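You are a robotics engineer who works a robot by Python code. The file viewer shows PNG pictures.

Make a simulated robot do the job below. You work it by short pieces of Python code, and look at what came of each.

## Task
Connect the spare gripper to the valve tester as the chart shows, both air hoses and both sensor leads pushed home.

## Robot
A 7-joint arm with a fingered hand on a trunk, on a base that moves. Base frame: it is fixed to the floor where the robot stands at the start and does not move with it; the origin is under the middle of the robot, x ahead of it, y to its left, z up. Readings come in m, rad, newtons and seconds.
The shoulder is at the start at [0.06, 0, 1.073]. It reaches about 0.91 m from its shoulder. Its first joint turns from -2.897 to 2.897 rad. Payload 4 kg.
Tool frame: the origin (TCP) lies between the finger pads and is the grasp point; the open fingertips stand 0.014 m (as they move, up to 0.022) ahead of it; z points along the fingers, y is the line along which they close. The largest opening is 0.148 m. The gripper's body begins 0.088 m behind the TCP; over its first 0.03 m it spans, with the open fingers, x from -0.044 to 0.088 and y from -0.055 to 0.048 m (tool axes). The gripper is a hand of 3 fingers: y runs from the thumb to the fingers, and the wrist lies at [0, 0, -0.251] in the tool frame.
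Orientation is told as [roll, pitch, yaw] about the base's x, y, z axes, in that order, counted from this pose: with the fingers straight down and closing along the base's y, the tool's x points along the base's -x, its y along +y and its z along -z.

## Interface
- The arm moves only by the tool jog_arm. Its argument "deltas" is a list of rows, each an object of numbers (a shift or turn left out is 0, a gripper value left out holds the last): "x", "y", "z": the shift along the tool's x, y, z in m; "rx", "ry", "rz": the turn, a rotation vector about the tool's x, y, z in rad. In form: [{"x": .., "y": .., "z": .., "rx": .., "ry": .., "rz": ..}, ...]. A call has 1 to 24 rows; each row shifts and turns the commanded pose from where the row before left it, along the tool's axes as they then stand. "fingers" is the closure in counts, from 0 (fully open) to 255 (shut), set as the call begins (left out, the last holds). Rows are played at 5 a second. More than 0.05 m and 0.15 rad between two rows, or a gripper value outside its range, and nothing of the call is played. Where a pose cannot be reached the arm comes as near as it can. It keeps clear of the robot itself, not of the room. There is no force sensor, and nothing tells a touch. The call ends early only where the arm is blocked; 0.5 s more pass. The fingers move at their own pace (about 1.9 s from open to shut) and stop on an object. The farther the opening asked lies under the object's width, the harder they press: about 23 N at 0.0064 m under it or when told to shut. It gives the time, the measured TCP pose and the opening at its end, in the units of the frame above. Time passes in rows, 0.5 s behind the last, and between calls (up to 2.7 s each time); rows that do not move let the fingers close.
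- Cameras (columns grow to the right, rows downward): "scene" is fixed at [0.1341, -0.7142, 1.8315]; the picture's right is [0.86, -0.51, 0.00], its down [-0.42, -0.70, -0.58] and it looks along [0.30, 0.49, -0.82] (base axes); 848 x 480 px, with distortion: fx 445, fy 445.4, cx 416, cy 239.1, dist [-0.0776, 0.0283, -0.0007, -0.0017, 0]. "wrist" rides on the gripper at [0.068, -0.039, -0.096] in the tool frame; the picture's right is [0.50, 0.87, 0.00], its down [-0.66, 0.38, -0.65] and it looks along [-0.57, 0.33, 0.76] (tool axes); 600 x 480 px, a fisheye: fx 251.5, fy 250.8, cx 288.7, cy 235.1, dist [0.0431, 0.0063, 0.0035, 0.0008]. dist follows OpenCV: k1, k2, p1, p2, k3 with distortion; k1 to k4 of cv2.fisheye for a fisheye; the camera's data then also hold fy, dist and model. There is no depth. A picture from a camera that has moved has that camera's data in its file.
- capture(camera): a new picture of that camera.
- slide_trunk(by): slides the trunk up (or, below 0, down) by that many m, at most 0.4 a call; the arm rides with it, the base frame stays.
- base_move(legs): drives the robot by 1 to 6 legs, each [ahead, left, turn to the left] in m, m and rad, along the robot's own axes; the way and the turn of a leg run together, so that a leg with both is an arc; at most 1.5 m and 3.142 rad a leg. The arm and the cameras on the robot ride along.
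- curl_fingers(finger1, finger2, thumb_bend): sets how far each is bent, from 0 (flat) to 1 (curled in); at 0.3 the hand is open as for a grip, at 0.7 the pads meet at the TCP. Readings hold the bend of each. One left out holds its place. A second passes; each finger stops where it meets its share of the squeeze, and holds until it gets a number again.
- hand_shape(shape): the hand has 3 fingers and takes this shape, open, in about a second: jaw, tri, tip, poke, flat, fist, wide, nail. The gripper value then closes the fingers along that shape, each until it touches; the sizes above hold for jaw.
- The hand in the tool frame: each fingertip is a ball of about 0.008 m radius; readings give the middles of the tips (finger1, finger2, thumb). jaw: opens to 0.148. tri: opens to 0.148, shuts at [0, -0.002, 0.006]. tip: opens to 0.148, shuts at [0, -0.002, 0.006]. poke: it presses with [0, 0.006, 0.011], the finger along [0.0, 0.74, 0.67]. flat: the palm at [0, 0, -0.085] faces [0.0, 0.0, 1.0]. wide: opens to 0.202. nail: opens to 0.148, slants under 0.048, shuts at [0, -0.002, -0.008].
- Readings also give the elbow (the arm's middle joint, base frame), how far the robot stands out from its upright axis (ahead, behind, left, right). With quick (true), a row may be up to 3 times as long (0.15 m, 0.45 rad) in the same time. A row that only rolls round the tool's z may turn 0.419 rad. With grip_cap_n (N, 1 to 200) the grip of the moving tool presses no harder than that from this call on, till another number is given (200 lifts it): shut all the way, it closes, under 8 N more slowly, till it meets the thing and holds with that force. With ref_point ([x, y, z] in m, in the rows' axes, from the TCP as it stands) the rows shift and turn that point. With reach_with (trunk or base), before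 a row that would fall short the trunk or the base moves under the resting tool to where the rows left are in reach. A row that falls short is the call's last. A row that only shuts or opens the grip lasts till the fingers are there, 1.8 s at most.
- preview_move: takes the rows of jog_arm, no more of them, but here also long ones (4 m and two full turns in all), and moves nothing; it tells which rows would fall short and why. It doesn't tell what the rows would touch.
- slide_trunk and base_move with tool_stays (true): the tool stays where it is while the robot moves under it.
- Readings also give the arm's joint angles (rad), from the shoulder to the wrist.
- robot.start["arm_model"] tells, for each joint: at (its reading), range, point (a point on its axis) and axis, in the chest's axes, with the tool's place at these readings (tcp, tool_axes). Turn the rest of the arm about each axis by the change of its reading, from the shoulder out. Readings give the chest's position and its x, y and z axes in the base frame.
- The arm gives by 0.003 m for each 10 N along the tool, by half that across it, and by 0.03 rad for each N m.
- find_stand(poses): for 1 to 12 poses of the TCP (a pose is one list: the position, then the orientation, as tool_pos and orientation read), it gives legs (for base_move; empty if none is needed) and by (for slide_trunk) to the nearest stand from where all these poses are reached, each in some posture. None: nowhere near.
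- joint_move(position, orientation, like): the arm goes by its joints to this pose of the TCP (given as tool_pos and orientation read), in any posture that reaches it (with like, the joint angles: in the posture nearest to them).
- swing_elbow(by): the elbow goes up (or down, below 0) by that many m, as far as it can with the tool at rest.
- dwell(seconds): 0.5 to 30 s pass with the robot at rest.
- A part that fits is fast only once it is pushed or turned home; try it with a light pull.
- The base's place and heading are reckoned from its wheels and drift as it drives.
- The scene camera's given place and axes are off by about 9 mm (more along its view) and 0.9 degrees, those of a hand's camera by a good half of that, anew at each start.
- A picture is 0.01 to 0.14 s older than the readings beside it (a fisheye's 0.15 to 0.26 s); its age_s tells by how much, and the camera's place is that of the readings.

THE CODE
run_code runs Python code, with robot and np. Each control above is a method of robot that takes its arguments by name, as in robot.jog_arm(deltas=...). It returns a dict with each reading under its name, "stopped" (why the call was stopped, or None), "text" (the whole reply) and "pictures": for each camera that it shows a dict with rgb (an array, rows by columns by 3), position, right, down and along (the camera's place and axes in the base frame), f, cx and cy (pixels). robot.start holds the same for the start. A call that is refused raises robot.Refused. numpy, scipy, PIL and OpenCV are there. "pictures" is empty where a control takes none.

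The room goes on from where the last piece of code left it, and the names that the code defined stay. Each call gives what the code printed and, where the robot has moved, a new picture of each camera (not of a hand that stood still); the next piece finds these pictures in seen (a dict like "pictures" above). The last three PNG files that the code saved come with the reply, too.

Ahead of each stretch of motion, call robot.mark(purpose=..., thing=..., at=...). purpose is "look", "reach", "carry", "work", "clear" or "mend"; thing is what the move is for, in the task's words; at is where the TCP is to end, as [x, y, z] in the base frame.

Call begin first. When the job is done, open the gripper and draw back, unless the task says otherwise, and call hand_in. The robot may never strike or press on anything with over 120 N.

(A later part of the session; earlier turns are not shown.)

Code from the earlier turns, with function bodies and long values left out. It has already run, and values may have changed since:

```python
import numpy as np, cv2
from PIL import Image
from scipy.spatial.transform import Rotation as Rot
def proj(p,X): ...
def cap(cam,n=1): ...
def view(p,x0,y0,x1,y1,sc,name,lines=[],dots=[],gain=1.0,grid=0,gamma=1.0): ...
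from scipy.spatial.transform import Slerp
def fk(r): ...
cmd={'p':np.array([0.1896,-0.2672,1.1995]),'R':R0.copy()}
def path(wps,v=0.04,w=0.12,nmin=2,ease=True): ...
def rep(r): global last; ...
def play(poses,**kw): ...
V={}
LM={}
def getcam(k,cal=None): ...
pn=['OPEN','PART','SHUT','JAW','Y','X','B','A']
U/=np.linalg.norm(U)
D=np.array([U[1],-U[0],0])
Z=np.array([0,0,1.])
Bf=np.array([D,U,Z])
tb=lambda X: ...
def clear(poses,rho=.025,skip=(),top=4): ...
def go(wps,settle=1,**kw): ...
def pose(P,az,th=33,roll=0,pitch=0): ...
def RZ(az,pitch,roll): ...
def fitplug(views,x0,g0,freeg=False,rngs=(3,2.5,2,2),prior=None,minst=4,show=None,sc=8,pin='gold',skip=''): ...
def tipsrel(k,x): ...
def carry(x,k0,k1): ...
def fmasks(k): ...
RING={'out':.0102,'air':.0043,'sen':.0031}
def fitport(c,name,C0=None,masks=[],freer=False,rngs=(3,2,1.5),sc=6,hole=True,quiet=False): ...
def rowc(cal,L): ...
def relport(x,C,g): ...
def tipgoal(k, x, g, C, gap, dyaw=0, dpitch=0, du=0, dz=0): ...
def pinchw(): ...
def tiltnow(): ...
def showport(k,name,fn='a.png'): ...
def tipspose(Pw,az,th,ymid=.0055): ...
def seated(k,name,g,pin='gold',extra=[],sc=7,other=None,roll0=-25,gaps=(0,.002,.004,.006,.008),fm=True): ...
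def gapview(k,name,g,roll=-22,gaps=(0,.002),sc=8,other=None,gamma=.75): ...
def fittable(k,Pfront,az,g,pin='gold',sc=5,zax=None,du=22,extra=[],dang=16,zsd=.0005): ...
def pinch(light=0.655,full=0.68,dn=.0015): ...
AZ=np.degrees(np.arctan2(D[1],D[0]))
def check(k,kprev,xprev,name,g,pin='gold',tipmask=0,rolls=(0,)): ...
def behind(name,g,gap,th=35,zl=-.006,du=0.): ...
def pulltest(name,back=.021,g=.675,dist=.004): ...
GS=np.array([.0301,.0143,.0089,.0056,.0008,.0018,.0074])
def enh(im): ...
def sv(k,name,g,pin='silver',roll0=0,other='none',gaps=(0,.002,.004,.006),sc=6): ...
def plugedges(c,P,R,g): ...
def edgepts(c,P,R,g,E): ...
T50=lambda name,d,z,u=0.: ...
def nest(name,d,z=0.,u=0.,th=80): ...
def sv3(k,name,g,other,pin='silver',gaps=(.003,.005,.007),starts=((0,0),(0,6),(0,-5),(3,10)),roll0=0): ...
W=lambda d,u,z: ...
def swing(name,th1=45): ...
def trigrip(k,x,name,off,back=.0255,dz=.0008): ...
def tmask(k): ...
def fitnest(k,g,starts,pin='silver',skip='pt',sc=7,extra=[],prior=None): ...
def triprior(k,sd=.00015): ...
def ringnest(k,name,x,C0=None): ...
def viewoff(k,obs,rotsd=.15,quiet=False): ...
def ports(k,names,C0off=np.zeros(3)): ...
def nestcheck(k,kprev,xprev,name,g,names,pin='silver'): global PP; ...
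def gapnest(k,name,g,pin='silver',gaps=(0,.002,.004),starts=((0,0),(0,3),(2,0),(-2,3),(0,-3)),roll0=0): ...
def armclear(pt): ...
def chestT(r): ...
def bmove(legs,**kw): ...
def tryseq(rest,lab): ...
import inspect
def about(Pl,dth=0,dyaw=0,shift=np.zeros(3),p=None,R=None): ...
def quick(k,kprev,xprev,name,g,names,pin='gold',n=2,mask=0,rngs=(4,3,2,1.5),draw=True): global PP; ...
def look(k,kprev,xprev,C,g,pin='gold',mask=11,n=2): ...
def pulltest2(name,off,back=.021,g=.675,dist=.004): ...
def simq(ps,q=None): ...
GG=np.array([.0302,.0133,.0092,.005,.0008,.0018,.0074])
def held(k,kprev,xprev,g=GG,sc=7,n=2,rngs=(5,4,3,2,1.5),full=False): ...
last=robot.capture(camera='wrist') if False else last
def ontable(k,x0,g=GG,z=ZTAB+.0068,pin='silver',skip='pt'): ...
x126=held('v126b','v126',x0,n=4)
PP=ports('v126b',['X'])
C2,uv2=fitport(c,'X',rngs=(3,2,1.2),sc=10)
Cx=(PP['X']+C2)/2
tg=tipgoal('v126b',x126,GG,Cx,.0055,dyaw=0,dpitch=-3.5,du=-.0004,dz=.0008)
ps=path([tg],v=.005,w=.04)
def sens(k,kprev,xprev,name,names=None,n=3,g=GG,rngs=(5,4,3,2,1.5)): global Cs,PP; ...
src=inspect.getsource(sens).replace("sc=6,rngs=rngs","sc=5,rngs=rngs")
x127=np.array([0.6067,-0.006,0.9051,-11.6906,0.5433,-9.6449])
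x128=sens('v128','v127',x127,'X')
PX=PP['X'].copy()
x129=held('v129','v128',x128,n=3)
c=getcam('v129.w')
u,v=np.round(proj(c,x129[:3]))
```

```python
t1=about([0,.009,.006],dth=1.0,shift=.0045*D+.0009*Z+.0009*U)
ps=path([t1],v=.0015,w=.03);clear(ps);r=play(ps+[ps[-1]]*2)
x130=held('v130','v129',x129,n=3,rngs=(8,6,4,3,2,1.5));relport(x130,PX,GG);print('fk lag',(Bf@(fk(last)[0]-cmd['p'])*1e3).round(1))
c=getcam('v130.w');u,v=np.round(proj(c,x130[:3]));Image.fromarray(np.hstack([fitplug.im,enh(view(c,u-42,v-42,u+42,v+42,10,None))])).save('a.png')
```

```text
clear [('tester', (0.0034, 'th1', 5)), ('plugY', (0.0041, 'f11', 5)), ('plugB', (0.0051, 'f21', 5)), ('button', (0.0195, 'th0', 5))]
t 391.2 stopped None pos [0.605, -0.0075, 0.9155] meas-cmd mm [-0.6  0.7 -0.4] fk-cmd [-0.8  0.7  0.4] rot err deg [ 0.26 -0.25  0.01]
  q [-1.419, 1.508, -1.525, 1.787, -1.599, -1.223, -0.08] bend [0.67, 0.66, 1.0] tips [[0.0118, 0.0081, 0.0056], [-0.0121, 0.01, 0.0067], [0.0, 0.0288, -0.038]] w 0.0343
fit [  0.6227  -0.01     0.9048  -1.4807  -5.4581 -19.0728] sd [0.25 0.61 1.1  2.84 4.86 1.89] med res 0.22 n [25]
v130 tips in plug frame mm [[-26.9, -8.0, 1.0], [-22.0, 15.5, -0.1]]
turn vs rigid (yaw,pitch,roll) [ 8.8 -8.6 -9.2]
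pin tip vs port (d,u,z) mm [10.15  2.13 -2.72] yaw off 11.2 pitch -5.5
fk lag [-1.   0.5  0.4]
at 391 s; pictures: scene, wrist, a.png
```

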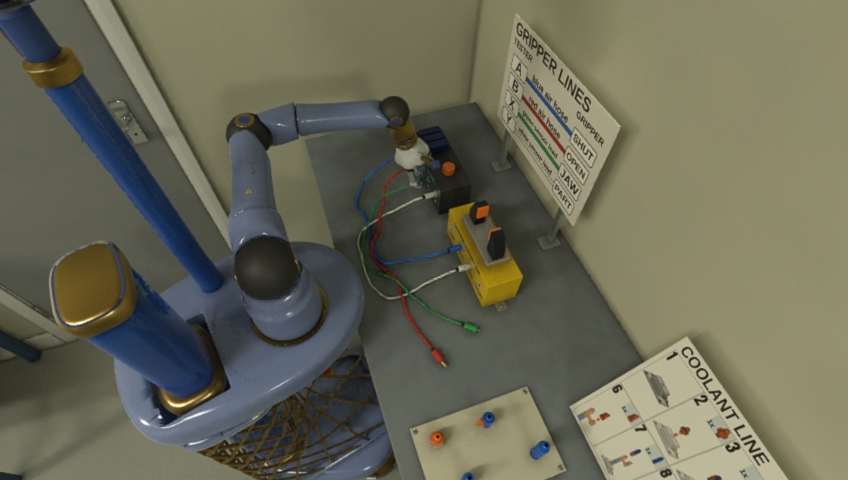

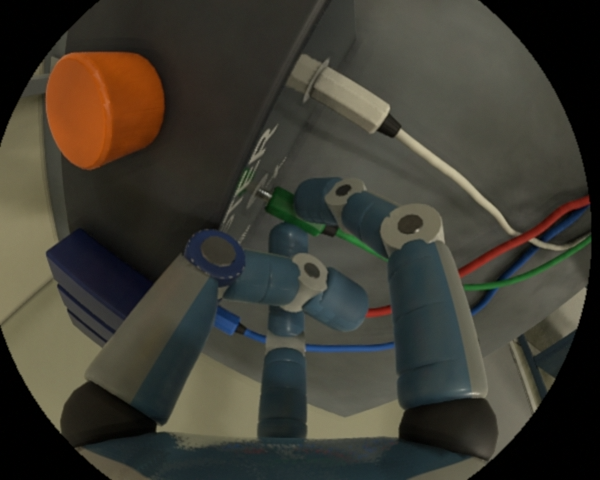

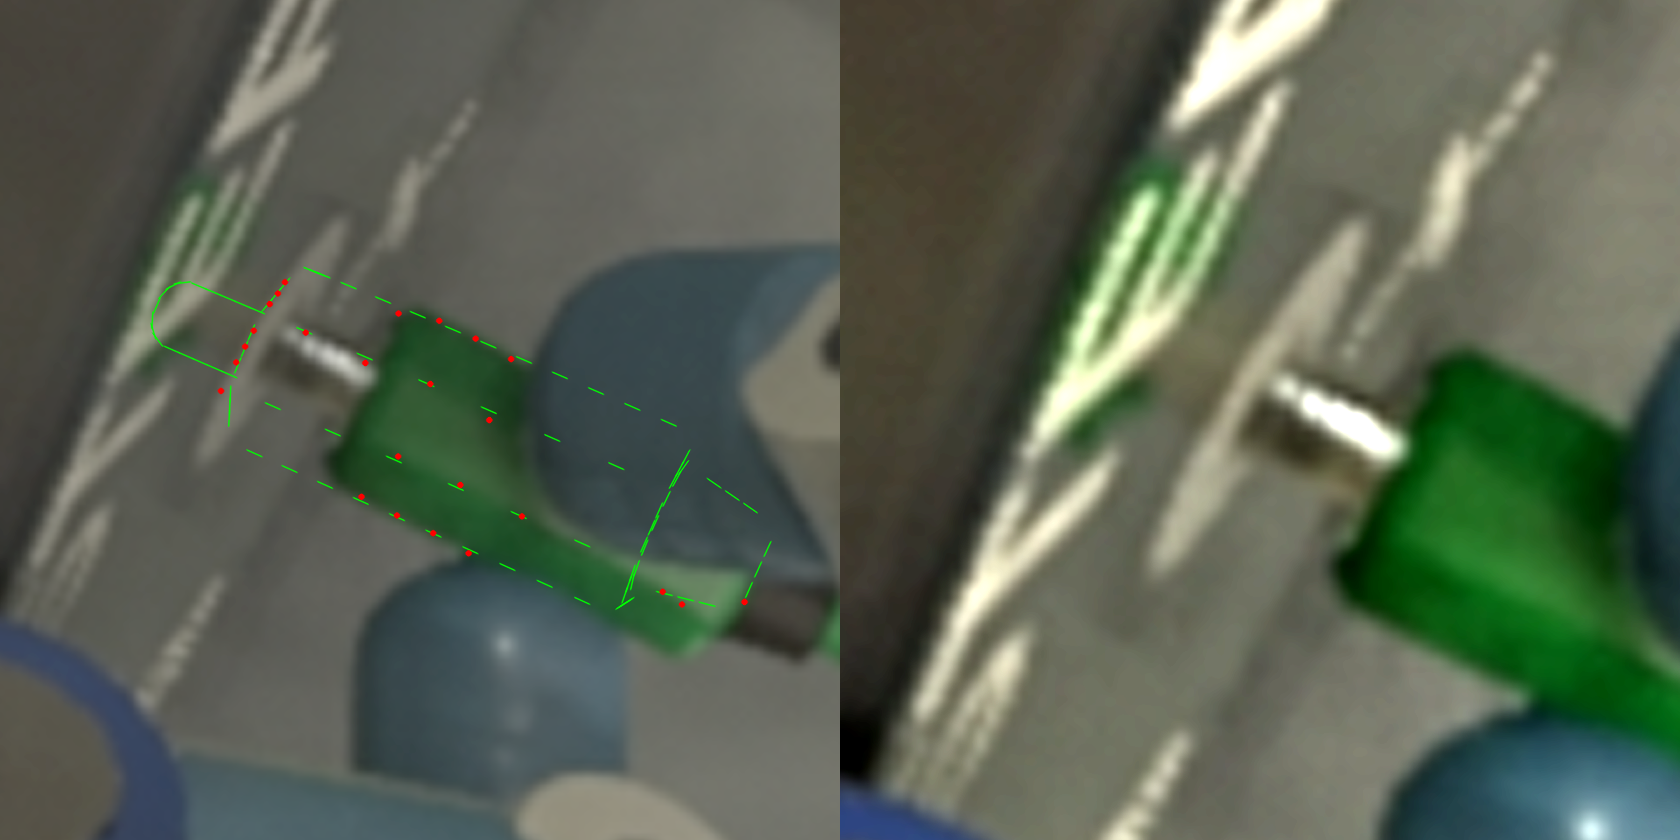

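```python
x0=x129.copy();x0[4]=6;x0[5]=-18;x0[3]=-10;c=getcam('v130.w');ims=[]
for pt_,ro in((6,-18),(10,-25),(3,-10)):
    x0[4]=pt_;x0[5]=ro;xf,_=fitplug([(c,fmasks('v130'))],x0,GG,rngs=(5,4,3,2,1.5),sc=5,pin='silver',skip='pt');tipsrel('v130',xf);relport(xf,PX,GG);ims.append(fitplug.im)
Image.fromarray(np.hstack(ims)).save('a.png')
for k in('v50','v51','v52','v53','v54','v55','v57','v77','v78','v79','v81','v83'):
    if k in V:
        r_=V[k]['r'];print(k,r_['t'],tb(V[k]['cp']).round(4),Rot.from_matrix(V[k]['cR']@pose([0,0,0],AZ,30)[1].T).as_euler('ZYX',degrees=True).round(1),r_['bend'],r_['fingertips'][:2])
```

```text
fit [  0.6156  -0.0089   0.9031 -11.5264   5.8679 -17.9625] sd [0.09 0.24 0.44 0.4  0.54 1.16] med res 0.16 n [51]
v130 tips in plug frame mm [[-17.1, -12.2, 7.0], [-16.7, 11.7, 5.4]]
pin tip vs port (d,u,z) mm [ 3.15  0.09 -2.58] yaw off 1.2 pitch 5.9
fit [  0.6156  -0.009    0.9031 -11.5301   5.7795 -19.1213] sd [0.09 0.25 0.44 0.41 0.54 1.04] med res 0.21 n [48]
v130 tips in plug frame mm [[-17.1, -12.1, 6.9], [-16.7, 11.8, 5.3]]
pin tip vs port (d,u,z) mm [ 3.16 -0.01 -2.57] yaw off 1.2 pitch 5.8
fit [  0.6157  -0.0089   0.9031 -11.5258   5.8446 -17.9508] sd [0.09 0.24 0.43 0.4  0.54 1.16] med res 0.16 n [51]
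v130 tips in plug frame mm [[-17.1, -12.2, 7.0], [-16.7, 11.7, 5.4]]
pin tip vs port (d,u,z) mm [ 3.16  0.1  -2.61] yaw off 1.2 pitch 5.8
v50 139.6 [-0.027   0.3006  0.0697] [2.7 0.2 0.1] [0.64, 0.64, 1.0] [[0.0123, 0.0117, 0.008], [-0.0131, 0.0125, 0.0079]]
v51 141.5 [-0.017   0.3002  0.0698] [2.7 0.2 0.1] [0.64, 0.64, 1.0] [[0.0127, 0.014, 0.0081], [-0.0128, 0.0143, 0.0081]]
v52 143.3 [-0.014   0.3009  0.071 ] [2.7 0.2 0.1] [0.63, 0.63, 1.0] [[0.012, 0.0156, 0.0077], [-0.0133, 0.015, 0.0094]]
v53 144.3 [-0.016   0.2999  0.073 ] [2.7 0.2 0.1] [0.64, 0.63, 1.0] [[0.0118, 0.0157, 0.0075], [-0.0133, 0.015, 0.0094]]
v54 145.3 [-0.016   0.3023  0.0684] [2.7 0.2 0.1] [0.63, 0.63, 1.0] [[0.0118, 0.0157, 0.0075], [-0.0133, 0.015, 0.0094]]
v55 147.4 [-0.005   0.3009  0.072 ] [2.7 0.2 0.1] [0.65, 0.65, 1.0] [[0.0096, 0.0137, 0.0069], [-0.0109, 0.0113, 0.0067]]
v57 153.1 [-0.0394  0.2998  0.0613] [ 0.  -4.9 -1.1] [0.69, 0.68, 1.0] [[0.0094, 0.0053, 0.0052], [-0.0094, 0.0058, 0.0058]]
v77 217.9 [-0.0632  0.0018  0.0382] [-12.   0.   0.] [0.64, 0.65, 1.0] [[0.014, 0.0102, 0.0074], [-0.0106, 0.0125, 0.0088]]
v78 219.9 [-0.0347  0.0593  0.0697] [-0.7 -0.2 -0. ] [0.64, 0.65, 1.0] [[0.014, 0.0102, 0.0074], [-0.0106, 0.0125, 0.0088]]
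v79 222.0 [-0.0182  0.0595  0.0717] [-0.7 -0.2 -0. ] [0.63, 0.64, 1.0] [[0.0137, 0.0139, 0.0085], [-0.0114, 0.0147, 0.0081]]
v81 233.9 [-0.0326  0.0573  0.0561] [  6.6 -48.3 -14.7] [0.69, 0.69, 0.74] [[0.0098, 0.001, 0.0064], [-0.0111, 0.0023, 0.0058]]
v83 240.6 [-0.0382  0.0583  0.0491] [  6.6 -48.3 -14.7] [0.68, 0.68, 0.61] [[0.0102, 0.005, 0.006], [-0.0103, 0.0054, 0.0054]]
at 391 s; pictures: a.png
```

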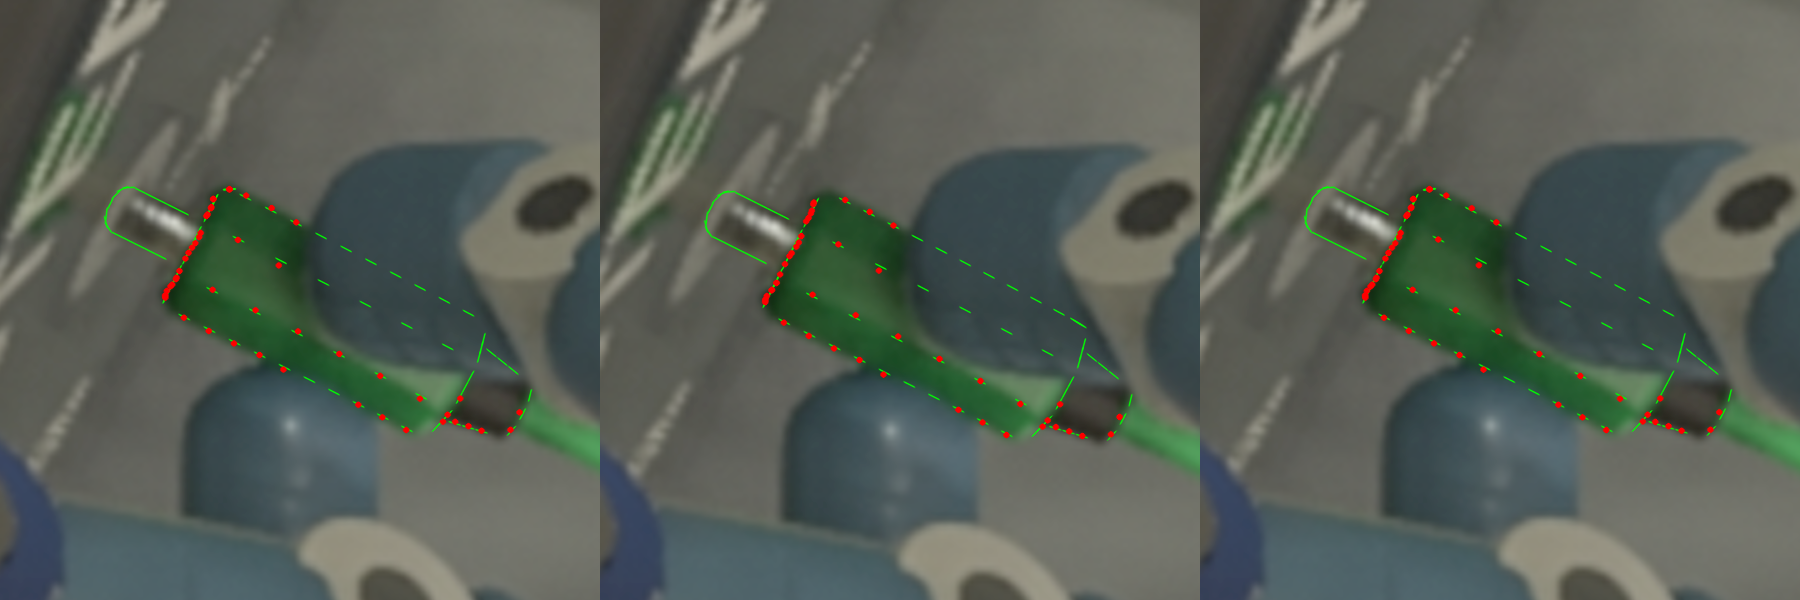

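```python
ims=[]
for k,nm in(('v51','Y'),('v52','Y'),('v54','Y'),('v55','Y'),('v56','Y'),('v57','Y'),('v79','PART'),('v80','PART'),('v129','X'),('v130','X')):
    if k not in V: continue
    c=getcam(k+'.w');u,v=np.round(proj(c,LM[nm]-.008*D));im=enh(view(c,u-35,v-35,u+35,v+35,5.4,None)).copy();cv2.putText(im,k+' t%.0f'%V[k]['r']['t'],(5,20),0,.7,(255,255,0),2);ims.append(im)
while len(ims)%5: ims.append(ims[0]*0)
Image.fromarray(np.vstack([np.hstack(ims[i:i+5]) for i in range(0,len(ims),5)])).save('a.png')
```

```text
at 391 s; pictures: a.png
```

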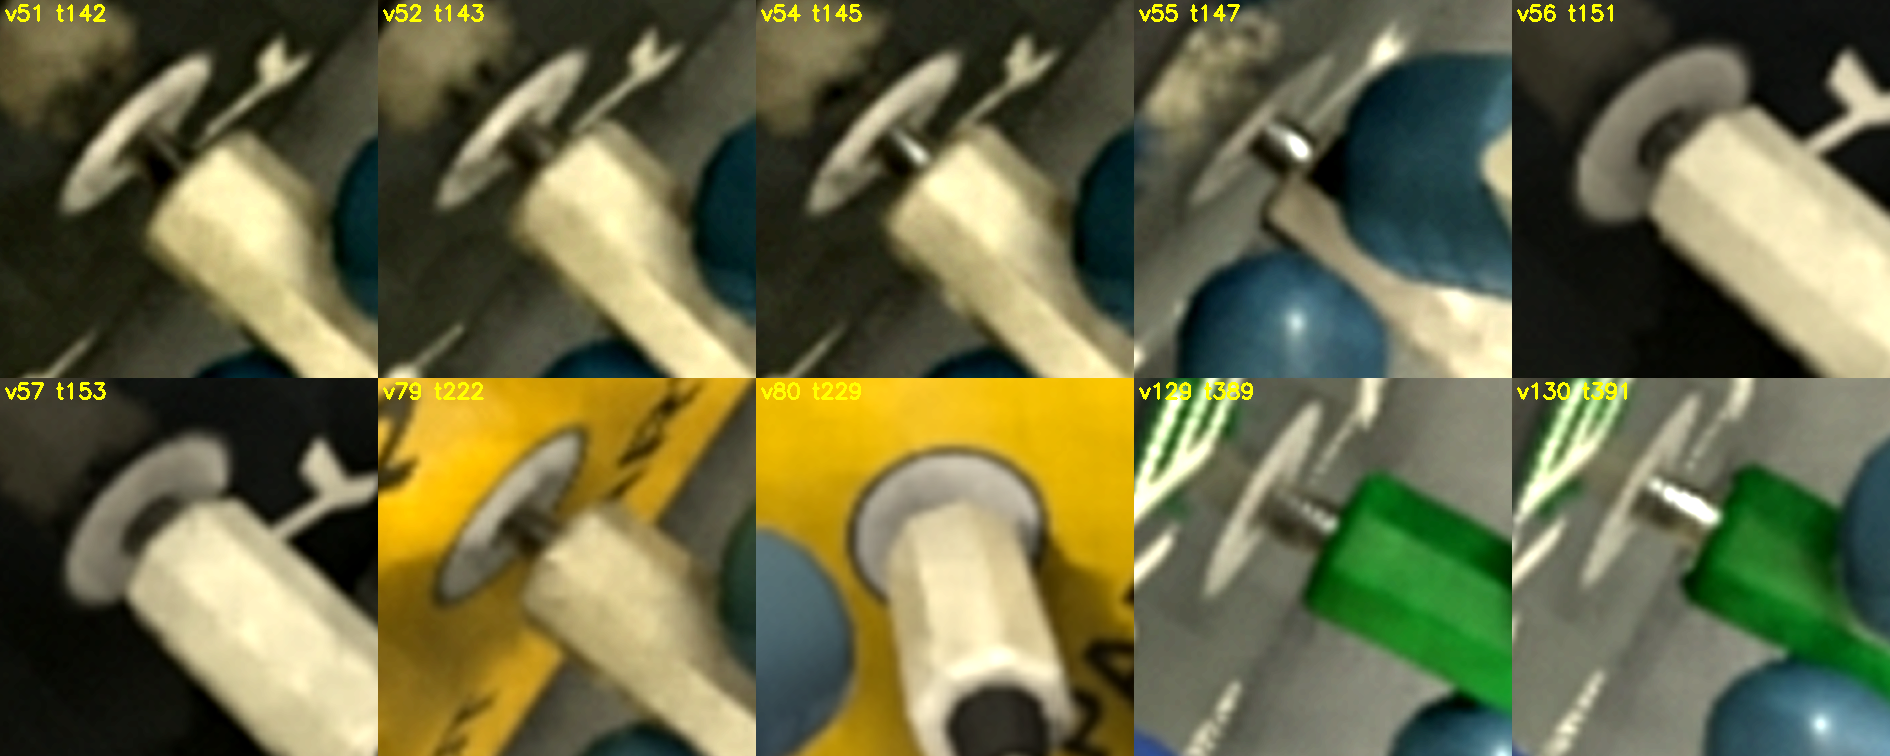

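```python
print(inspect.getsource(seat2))
ims=[]
for k,nm,g_,ro in(('v51','Y',GS,0),('v54','Y',GS,0),('v56','Y',GS,-10),('v79','PART',GS,0),('v129','X',GG,-10),('v130','X',GG,-18)):
    c=getcam(k+'.w');RING['out']=.0099 if nm in pn[:4] else .0102
    mk=[(*proj(c,LM[nm]-s_*D),r_) for s_,r_ in((.002,7),(.005,8),(.009,17),(.013,17))]
    C_,uv=fitport(c,nm,freer=True,hole=False,rngs=(6,3,2,1.2),sc=12,quiet=True,masks=mk)
    print(k,end=' ');xf=seat2(k,nm,g_,C_,pin='silver',roll0=ro,gaps=(.006,.0075),starts=((0,2),(0,6)),fm=True,sc=4);ims.append(seat2.im)
Image.fromarray(np.vstack([np.hstack(ims[:3]),np.hstack(ims[3:])])).save('a.png')
```

```text
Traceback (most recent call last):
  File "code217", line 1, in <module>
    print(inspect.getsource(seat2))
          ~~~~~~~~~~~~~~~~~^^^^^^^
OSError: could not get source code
at 391 s; pictures: none, as the robot has not moved
```

```python
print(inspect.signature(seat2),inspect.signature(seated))
ims=[]
for k,nm,g_,ro in(('v51','Y',GS,0),('v54','Y',GS,0),('v56','Y',GS,-10),('v79','PART',GS,0),('v129','X',GG,-10),('v130','X',GG,-18)):
    c=getcam(k+'.w');RING['out']=.0099 if nm in pn[:4] else .0102
    mk=[(*proj(c,LM[nm]-s_*D),r_) for s_,r_ in((.002,7),(.005,8),(.009,17),(.013,17))]
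    C_,uv=fitport(c,nm,freer=True,hole=False,rngs=(6,3,2,1.2),sc=12,quiet=True,masks=mk)
    print(k,end=' ');xf=seat2(k,nm,g_,C_,pin='silver',roll0=ro,gaps=(.006,.0075),starts=((0,2),(0,6)),fm=True,sc=4);ims.append(seat2.im)
Image.fromarray(np.vstack([np.hstack(ims[:3]),np.hstack(ims[3:])])).save('a.png')
```

```text
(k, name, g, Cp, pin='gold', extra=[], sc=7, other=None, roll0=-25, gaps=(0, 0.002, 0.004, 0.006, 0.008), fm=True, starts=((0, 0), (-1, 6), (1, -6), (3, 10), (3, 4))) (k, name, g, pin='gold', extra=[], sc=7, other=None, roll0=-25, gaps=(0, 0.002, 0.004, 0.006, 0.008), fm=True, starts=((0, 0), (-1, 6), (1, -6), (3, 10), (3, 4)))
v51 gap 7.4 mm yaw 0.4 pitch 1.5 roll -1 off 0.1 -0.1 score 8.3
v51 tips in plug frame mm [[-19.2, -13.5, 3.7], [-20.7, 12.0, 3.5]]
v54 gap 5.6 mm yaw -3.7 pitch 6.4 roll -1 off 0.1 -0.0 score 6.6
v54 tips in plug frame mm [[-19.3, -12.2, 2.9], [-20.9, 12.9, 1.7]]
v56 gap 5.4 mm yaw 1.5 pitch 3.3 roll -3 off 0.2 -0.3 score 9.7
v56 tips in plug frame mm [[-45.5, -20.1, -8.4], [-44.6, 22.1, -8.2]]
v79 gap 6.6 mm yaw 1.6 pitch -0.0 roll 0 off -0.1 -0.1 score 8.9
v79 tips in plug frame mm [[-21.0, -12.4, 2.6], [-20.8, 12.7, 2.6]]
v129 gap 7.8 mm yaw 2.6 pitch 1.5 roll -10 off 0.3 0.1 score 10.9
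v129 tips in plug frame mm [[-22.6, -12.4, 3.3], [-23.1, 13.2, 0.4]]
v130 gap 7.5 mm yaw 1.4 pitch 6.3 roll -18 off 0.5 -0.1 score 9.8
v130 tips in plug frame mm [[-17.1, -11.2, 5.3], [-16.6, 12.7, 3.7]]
at 391 s; pictures: a.png
```

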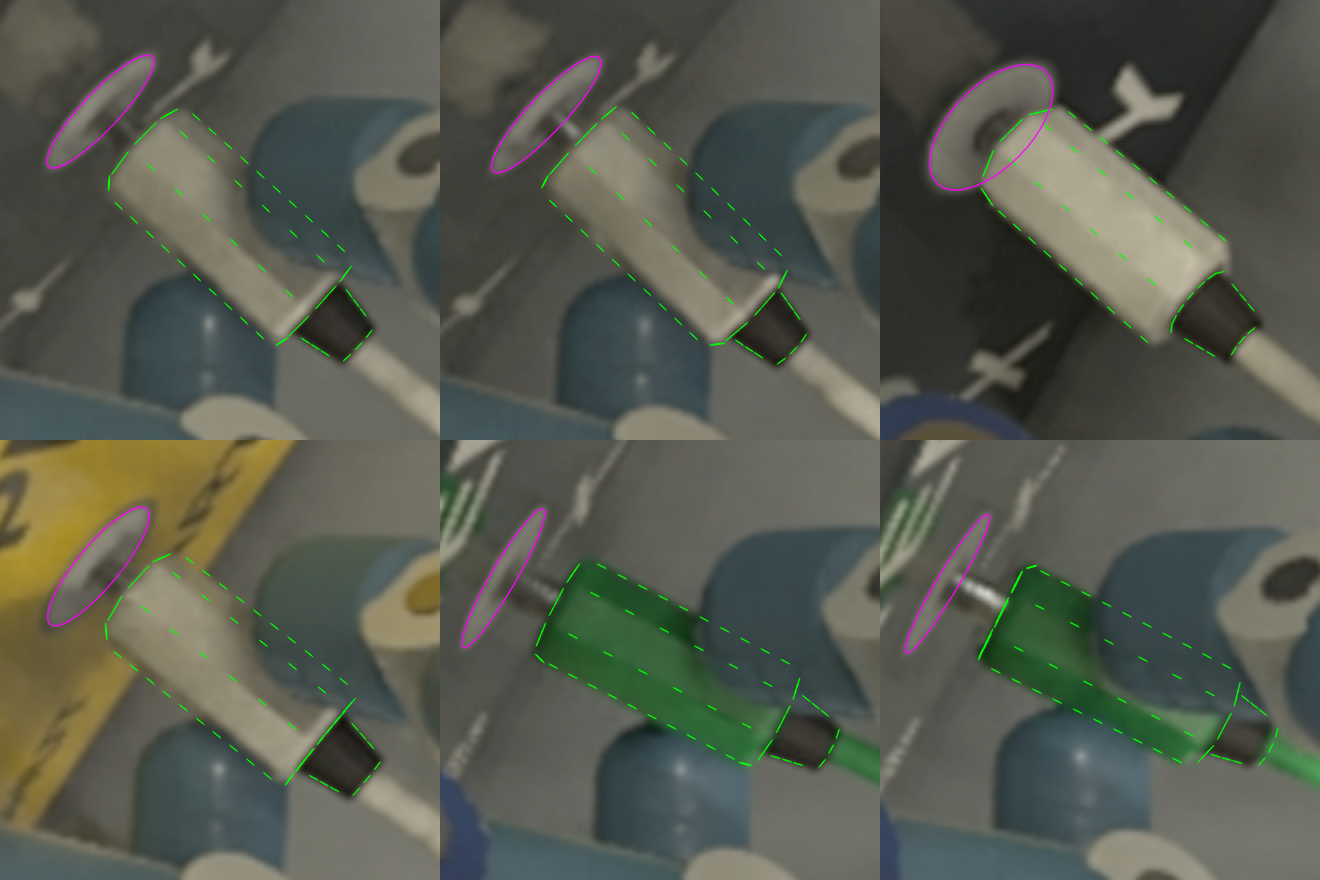

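```python
ims=[]
for k,nm,g_,ro in(('v52','Y',GS,0),('v53','Y',GS,0),('v80','PART',GS,0),('v81','PART',GS,0),('v82','PART',GS,0),('v83','PART',GS,0)):
    if k not in V: continue
    c=getcam(k+'.w');RING['out']=.0099 if nm in pn[:4] else .0102
    mk=[(*proj(c,LM[nm]-s_*D),r_) for s_,r_ in((.002,7),(.005,8),(.009,17),(.013,17))]
    try:
        C_,uv=fitport(c,nm,freer=True,hole=False,rngs=(6,3,2,1.2),sc=12,quiet=True,masks=mk)
        print(k,V[k]['r']['t'],end=' ');xf=seat2(k,nm,g_,C_,pin='silver',roll0=ro,gaps=(.006,.0075,.009),starts=((0,2),(0,6),(0,12)),fm=k<'v80',extra=[] if k<'v80' else tmask(k),sc=4);ims.append(seat2.im)
    except Exception as e: print(k,e)
while len(ims)%3: ims.append(ims[0]*0)
Image.fromarray(np.vstack([np.hstack(ims[i:i+3]) for i in range(0,len(ims),3)])).save('a.png')
```

```text
v52 143.3 gap 6.1 mm yaw -1.2 pitch 1.2 roll -1 off 0.1 -0.0 score 7.4
v52 tips in plug frame mm [[-18.9, -12.8, 4.0], [-19.4, 12.5, 2.8]]
v53 144.3 gap 6.0 mm yaw -0.3 pitch -0.5 roll -1 off 0.1 0.0 score 7.6
v53 tips in plug frame mm [[-20.3, -12.7, 4.0], [-20.2, 12.5, 2.7]]
v80 229.1 gap 6.4 mm yaw 2.9 pitch 0.2 roll -10 off -0.1 0.2 score 7.9
v80 tips in plug frame mm [[-35.5, -17.4, -13.0], [-33.9, 20.2, -12.9]]
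v81 233.9 gap 1.5 mm yaw -7.7 pitch 13.1 roll -3 off -0.0 0.0 score 4.9
v81 tips in plug frame mm [[-20.9, -14.6, 6.8], [-24.7, 6.0, 6.6]]
v82 236.1 gap 7.3 mm yaw -0.9 pitch 6.6 roll 1 off 0.0 0.0 score 3.2
v82 tips in plug frame mm [[-29.8, -22.4, -9.8], [-30.4, 18.2, -10.7]]
v83 240.6 gap 18.9 mm yaw 8.7 pitch -2.1 roll 2 off 0.1 -0.0 score 2.8
v83 tips in plug frame mm [[-13.9, -5.4, -11.6], [-11.4, 15.0, -11.8]]
at 391 s; pictures: a.png
```

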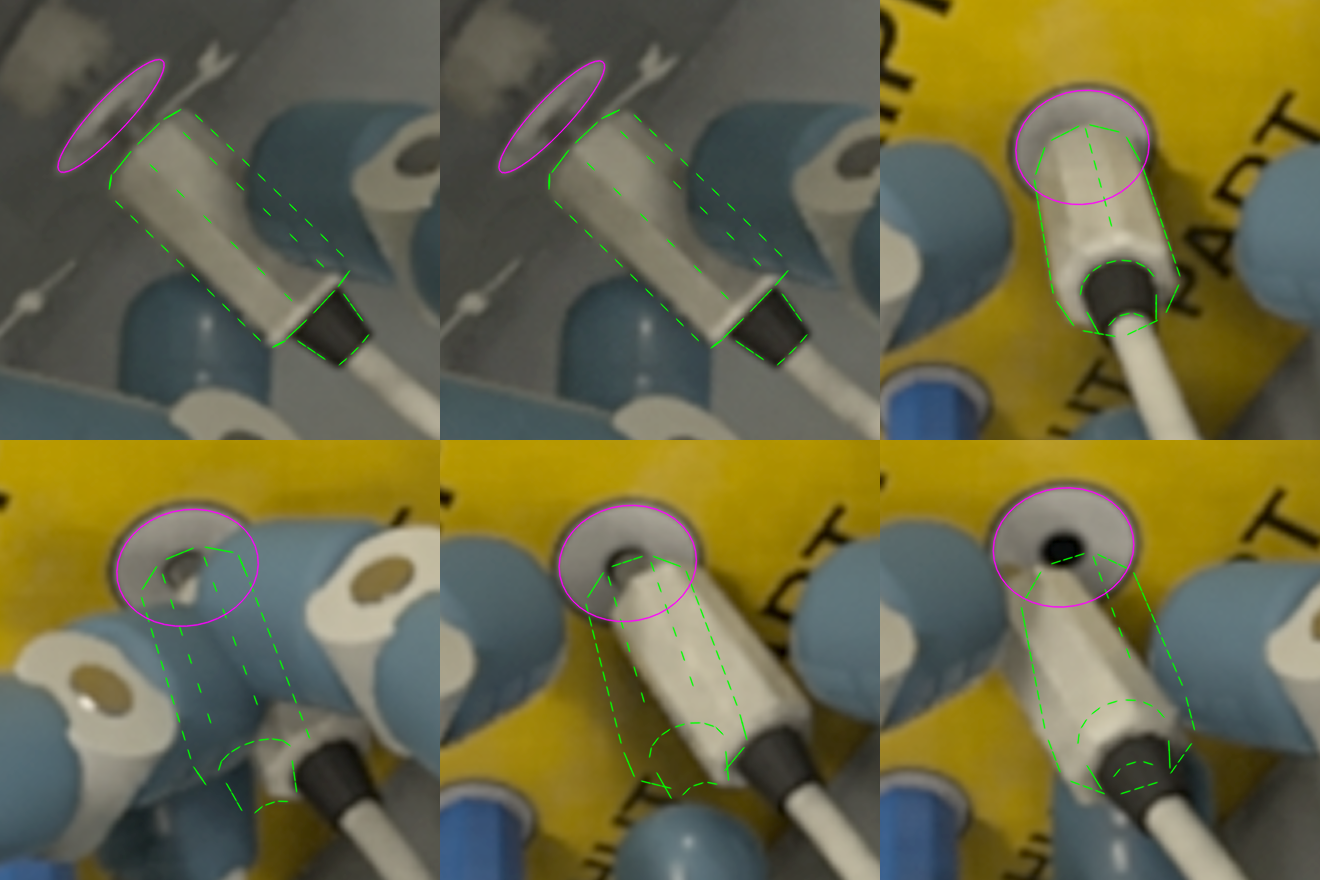

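```python
x130=xf130=np.array([0.6156,-0.0089,0.9031,-11.5,5.9,-18.])
r=go([(cmd['p']+.0012*D+.0023*Z,None)],v=.0012,settle=1)
def gapfit(k,nm,g_=GG,ro=-15,n=3,gaps=(.006,.0075,.009),starts=((0,2),(0,7),(0,13)),fm=True,sc=7):
    global Cg
    w=cap('wrist',n);V[k]={'w':w,'s':V['v126']['s'],'r':{a:b for a,b in last.items() if a!='pictures'},'cp':cmd['p'].copy(),'cR':cmd['R'].copy()}
    c=getcam(k+'.w');RING['out']=.0099 if nm in pn[:4] else .0102
    mk=[(*proj(c,LM[nm]+offp-s_*D),r_) for s_,r_ in((.002,7),(.005,8),(.009,17),(.013,17))]+([] if fm else tmask(k))
    Cg,uv=fitport(c,nm,C0=LM[nm]+offp,freer=True,hole=False,rngs=(6,3,2,1.2),sc=12,quiet=True,masks=mk);print('ring off',(Bf@(Cg-LM[nm])*1e3).round(1))
    xf=seat2(k,nm,g_,Cg,pin='silver',roll0=ro,gaps=gaps,starts=starts,fm=fm,extra=[] if fm else tmask(k),sc=sc)
    u,v=np.round(proj(c,xf[:3]-.014*RZ(*xf[3:])[:,0]));Image.fromarray(np.hstack([seat2.im,enh(view(c,u-55,v-55,u+55,v+55,sc,None))])).save('a.png');print('fk lag',(Bf@(fk(last)[0]-cmd['p'])*1e3).round(1));return xf
offp=PX-LM['X'];x131=gapfit('v131','X',ro=-18)
```

```text
t 392.8 stopped None pos [0.6056, -0.0081, 0.9201] meas-cmd mm [-1.1  0.4  1.9] fk-cmd [-0.6 -0.4  0.6] rot err deg [ 0.21 -0.23  0.01]
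  q [-1.414, 1.504, -1.529, 1.784, -1.604, -1.227, -0.08] bend [0.68, 0.66, 1.0] tips [[0.01, 0.0065, 0.005], [-0.011, 0.0084, 0.0063], [0.0, 0.0279, -0.0395]] w 0.0355
ring off [ 0.  -2.7 -1.7]
gap 7.6 mm yaw 1.9 pitch 5.2 roll -21 off 0.1 -0.0 score 9.8
v131 tips in plug frame mm [[-13.7, -9.3, 8.5], [-13.2, 11.7, 6.7]]
fk lag [-0.5 -0.5  0.6]
at 393 s; pictures: scene, wrist, a.png
```

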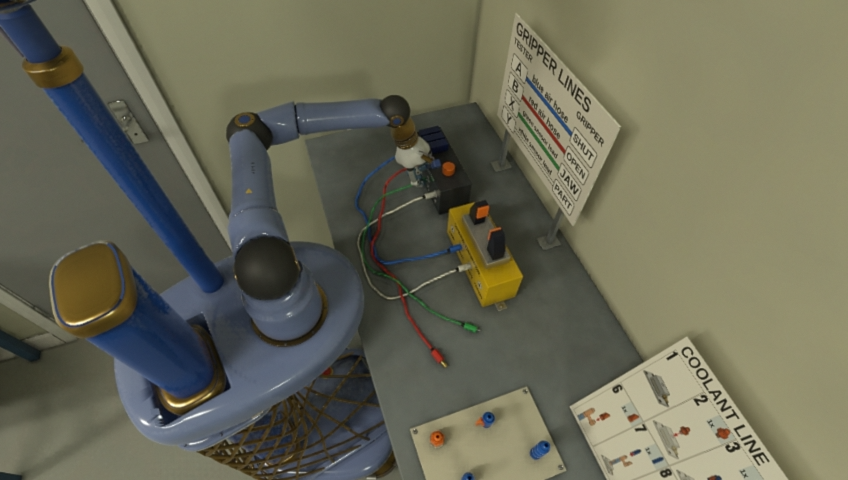

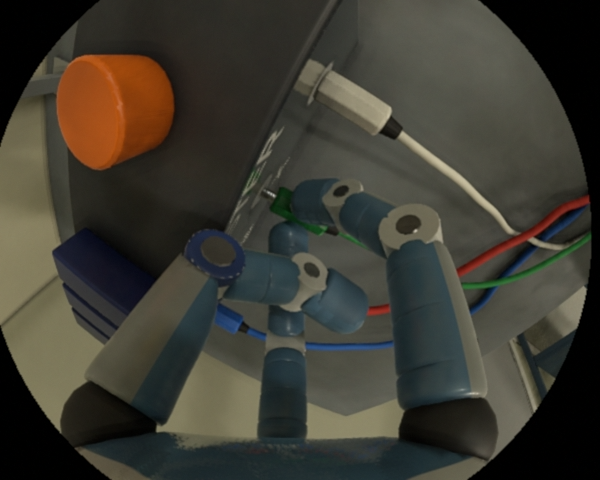

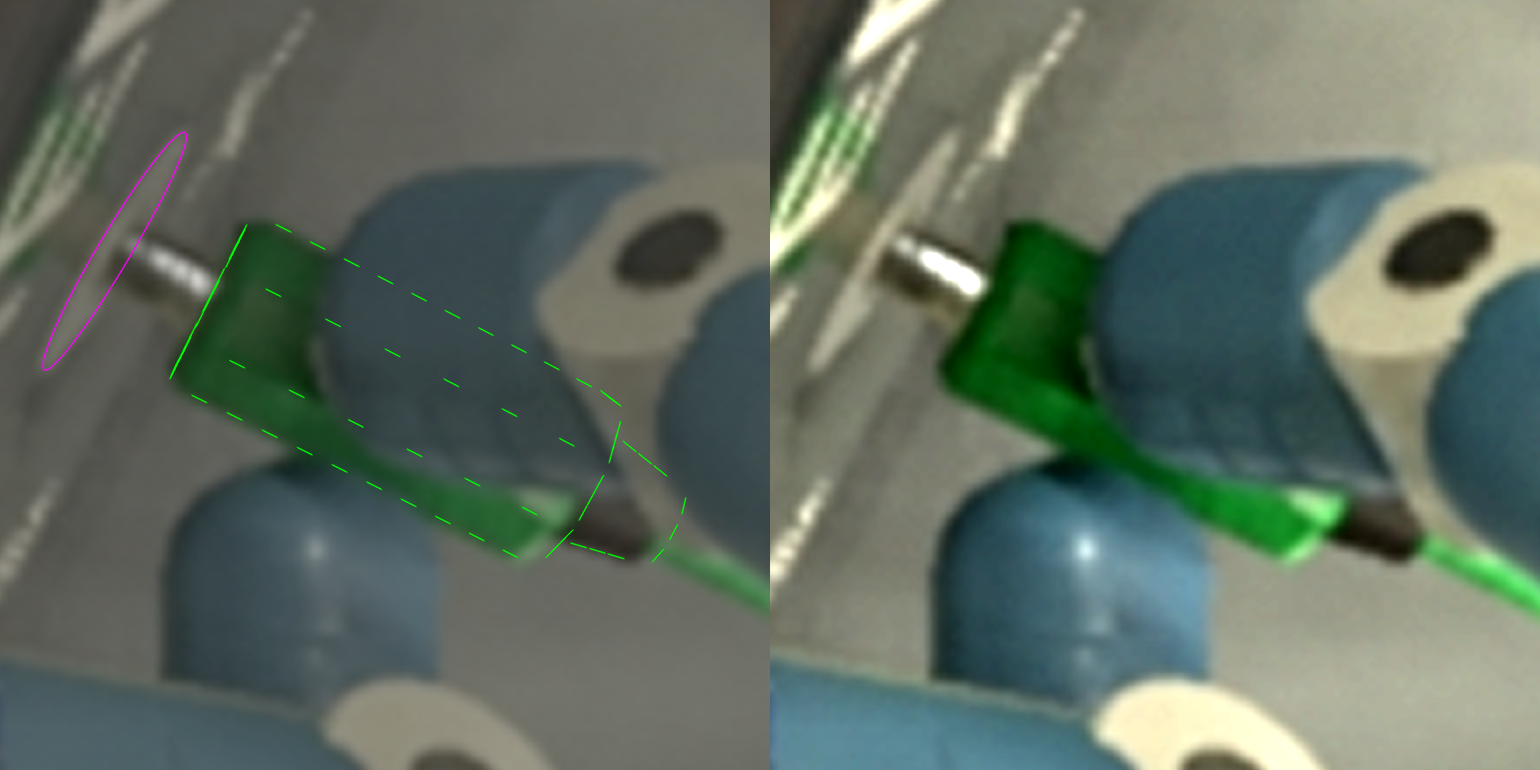

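```python
OFF=Bf.T@np.array([.0007,-.0018,-.0024])
rep(robot.curl_fingers(finger1=.63,finger2=.63))
tg=tipspose(LM['X']+OFF-.0355*D-.0058*Z-.0008*U,AZ,30,ymid=.010)
mid=(cmd['p']*.5+tg[0]*.5+.002*Z,Slerp([0,1],Rot.from_matrix([cmd['R'],tg[1]]))(.5).as_matrix())
ps=path([mid,tg],v=.006,w=.05);clear(ps);r=play(ps+[ps[-1]]*2)
offp=Bf.T@np.array([-.0003,-.0024,-.001]);x132=gapfit('v132','X',ro=-20)
```

```text
t 394.0 stopped None pos [0.6057, -0.0081, 0.9199] meas-cmd mm [-1.   0.4  1.7] fk-cmd [-0.5 -0.4  0.6] rot err deg [ 0.21 -0.23  0.01]
  q [-1.414, 1.504, -1.529, 1.784, -1.604, -1.227, -0.08] bend [0.63, 0.63, 1.0] tips [[0.0182, 0.0107, 0.0056], [-0.0181, 0.0109, 0.0064], [-0.0003, 0.028, -0.0386]] w 0.0366
clear [('plugY', (0.0043, 'f11', 2)), ('tester', (0.0051, 'th1', 0)), ('plugB', (0.0057, 'f21', 2)), ('button', (0.02, 'th0', 0))]
t 396.1 stopped None pos [0.5917, -0.004, 0.91] meas-cmd mm [-2.   1.3  0.4] fk-cmd [-1.9  0.5  0. ] rot err deg [ 0.11 -0.05  0.25]
  q [-1.618, 1.613, -1.513, 1.986, -1.419, -1.016, -0.176] bend [0.63, 0.63, 1.0] tips [[0.0182, 0.0107, 0.0056], [-0.0181, 0.0109, 0.0064], [0.0006, 0.0278, -0.0382]] w 0.0356
ring off [-0.4 -3.2 -1.6]
gap 7.3 mm yaw -1.9 pitch 8.5 roll -15 off -0.1 -0.0 score 8.8
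v132 tips in plug frame mm [[-29.0, -18.6, -0.8], [-30.1, 17.6, -1.4]]
fk lag [-2.   0.1  0. ]
at 396 s; pictures: scene, wrist, a.png
```

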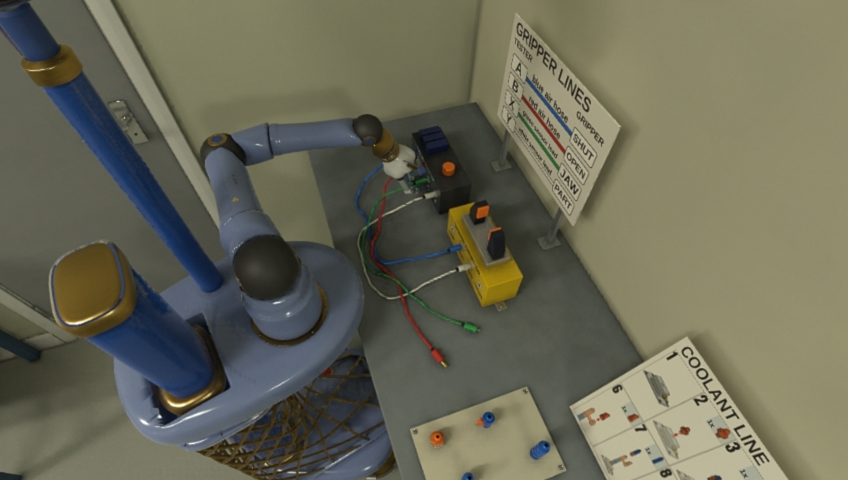

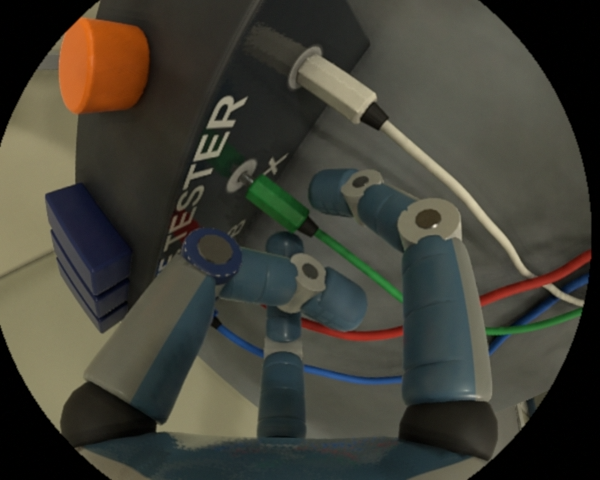

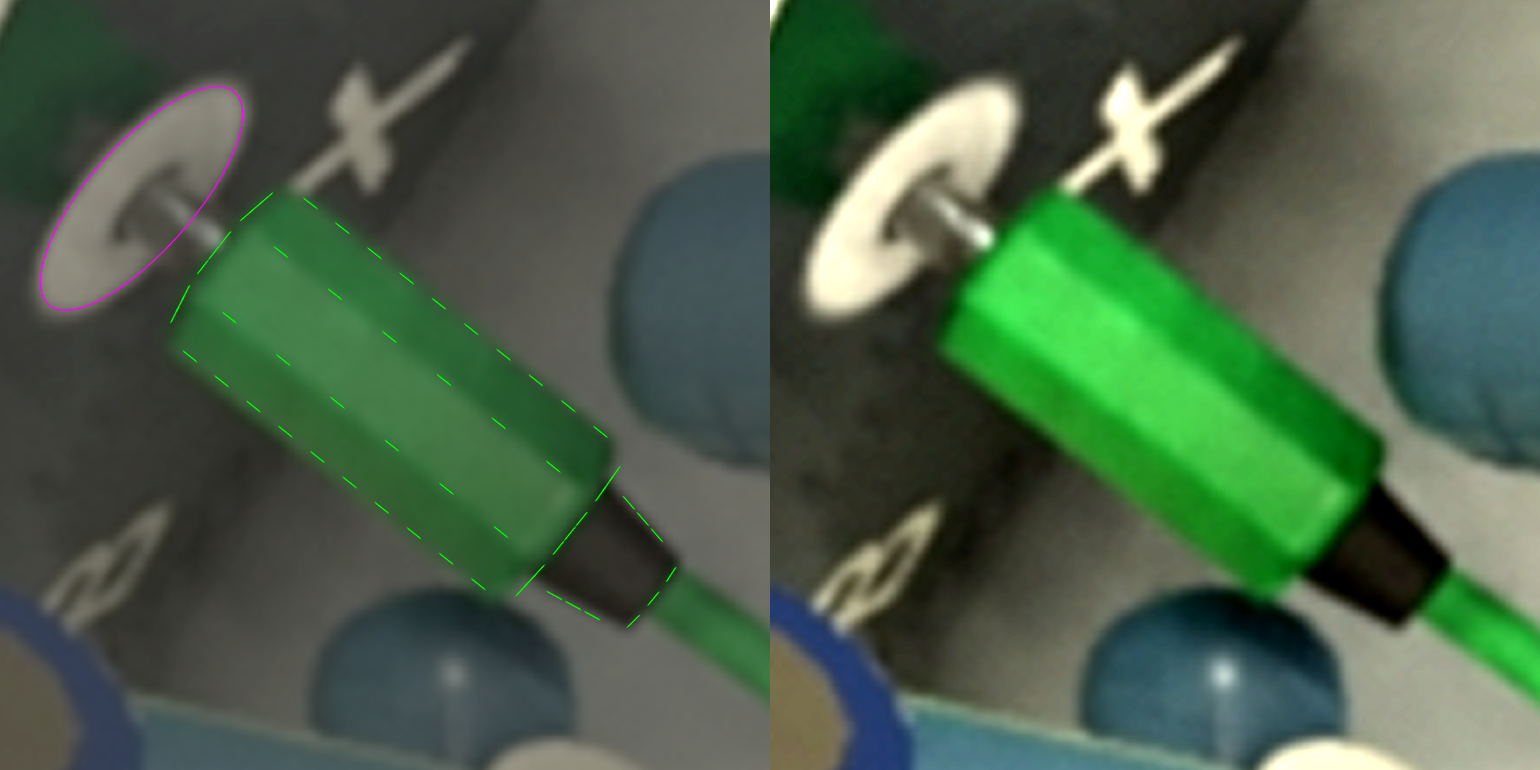

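```python
go([(cmd['p']+.0012*D-.0012*Z+.0003*U,None)],v=.002,settle=0)
rep(robot.curl_fingers(finger1=.677,finger2=.677))
p_=cmd['p'].copy();r=go([(p_+.001*D+.0042*Z-.0006*U,None),(p_+.0055*D+.0047*Z-.0008*U,None)],v=.0015,settle=2)
x133=gapfit('v133','X',ro=-15,gaps=(.004,.0055,.007),starts=((0,0),(0,5)))
```

```text
t 396.8 stopped None pos [0.5937, -0.0051, 0.9101] meas-cmd mm [-1.2  0.1  1.7] fk-cmd [-2.   0.   1.2] rot err deg [ 0.11 -0.05  0.25]
  q [-1.614, 1.613, -1.513, 1.983, -1.419, -1.016, -0.178] bend [0.63, 0.63, 1.0] tips [[0.0182, 0.0107, 0.0056], [-0.0181, 0.0109, 0.0064], [0.0006, 0.0278, -0.0382]] w 0.0356
t 398.0 stopped None pos [0.5922, -0.0055, 0.9091] meas-cmd mm [-2.7 -0.3  0.7] fk-cmd [-3.2  1.2  0.4] rot err deg [0.12 0.01 0.25]
  q [-1.616, 1.613, -1.511, 1.983, -1.419, -1.016, -0.178] bend [0.66, 0.67, 1.0] tips [[0.0134, 0.0066, 0.0073], [-0.0125, 0.0055, 0.0055], [0.0006, 0.0278, -0.0382]] w 0.0368
t 400.1 stopped None pos [0.5959, -0.005, 0.9153] meas-cmd mm [-4.2  2.2  2.2] fk-cmd [-3.6  2.8  1.9] rot err deg [0.08 0.08 0.25]
  q [-1.6, 1.602, -1.52, 1.97, -1.429, -1.021, -0.18] bend [0.65, 0.67, 1.0] tips [[0.013, 0.0088, 0.0074], [-0.0119, 0.0083, 0.0063], [0.0006, 0.0278, -0.0382]] w 0.0362
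ring off [-0.7 -1.2 -0.4]
gap 5.8 mm yaw -0.6 pitch 2.2 roll -3 off -0.6 0.7 score 10.3
v133 tips in plug frame mm [[-24.1, -12.8, -2.3], [-24.6, 12.1, -1.1]]
fk lag [-4.2  2.   1.9]
at 400 s; pictures: scene, wrist, a.png
```

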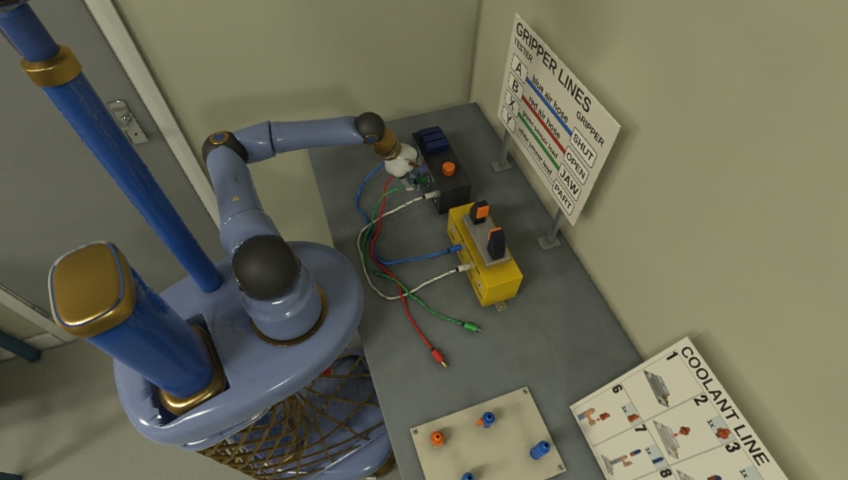

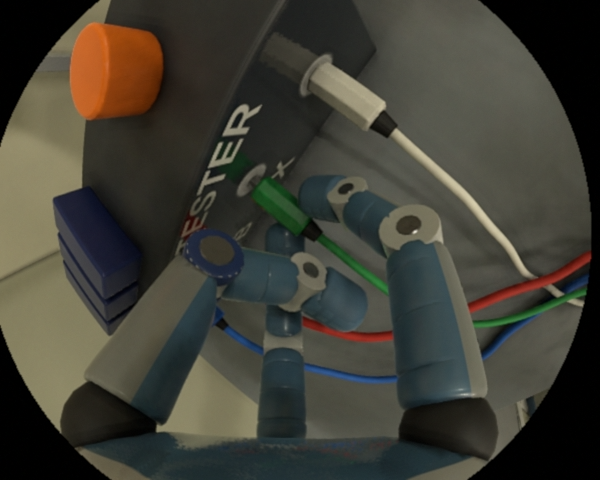

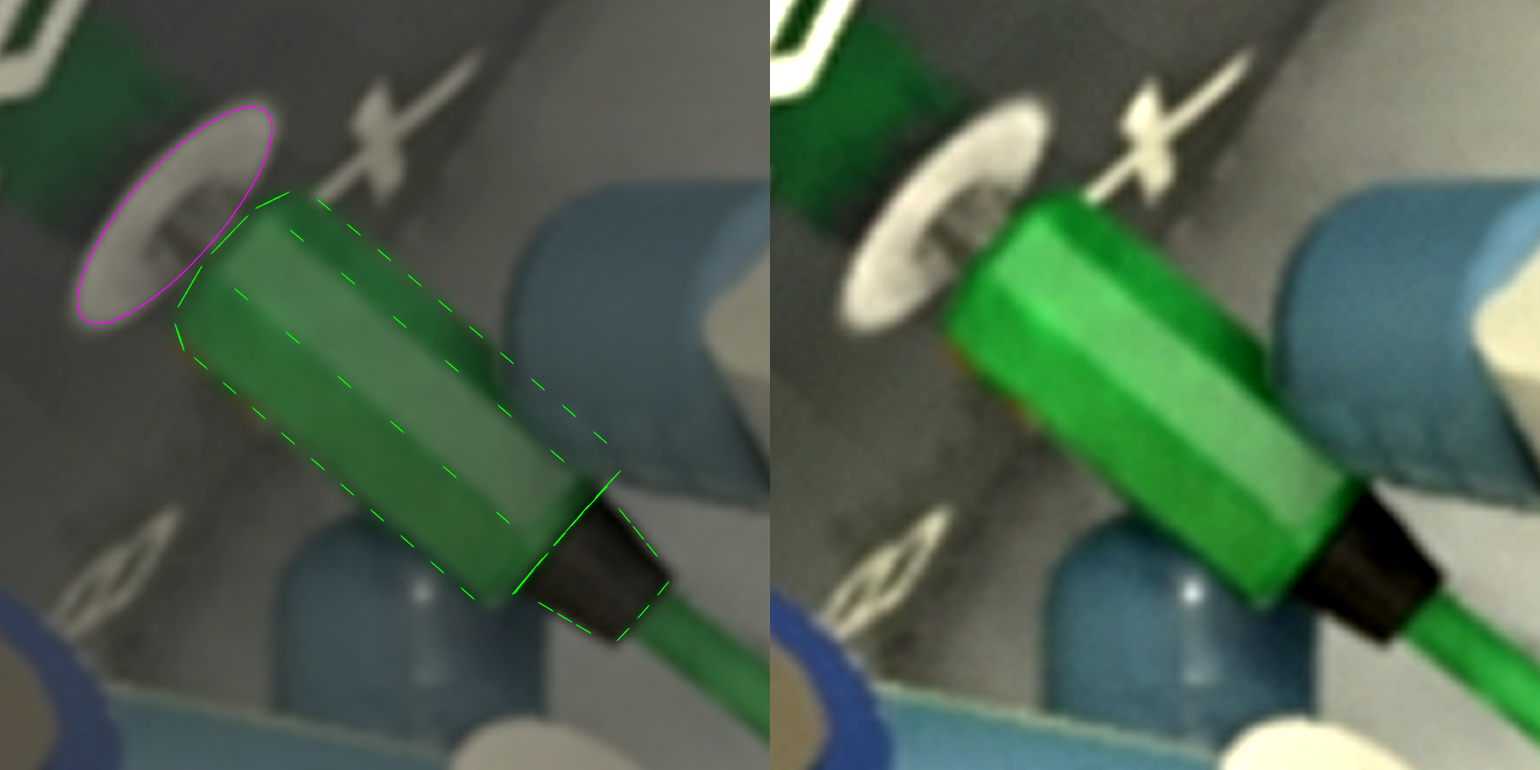

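```python
p_=cmd['p'].copy();r=go([(p_+.0045*D+.0003*Z-.0005*U,None)],v=.0015,settle=2)
x134=gapfit('v134','X',ro=-3,gaps=(0,.002,.004,.0055),starts=((0,0),(0,4)))
```

```text
t 402.0 stopped None pos [0.6022, -0.0069, 0.915] meas-cmd mm [-2.2  1.8  1.6] fk-cmd [-2.9  1.4  2. ] rot err deg [ 0.14 -0.17  0.42]
  q [-1.585, 1.6, -1.52, 1.962, -1.428, -1.019, -0.187] bend [0.69, 0.69, 1.0] tips [[0.009, 0.0063, 0.005], [-0.0101, 0.0058, 0.0036], [0.0006, 0.0278, -0.0382]] w 0.0351
ring off [-0.8 -1.6 -0.7]
gap 4.8 mm yaw 1.0 pitch -1.6 roll 4 off -0.1 0.3 score 10.2
v134 tips in plug frame mm [[-18.4, -9.5, -0.1], [-18.5, 9.6, 1.4]]
fk lag [-3.1  0.7  2. ]
at 402 s; pictures: scene, wrist, a.png
```

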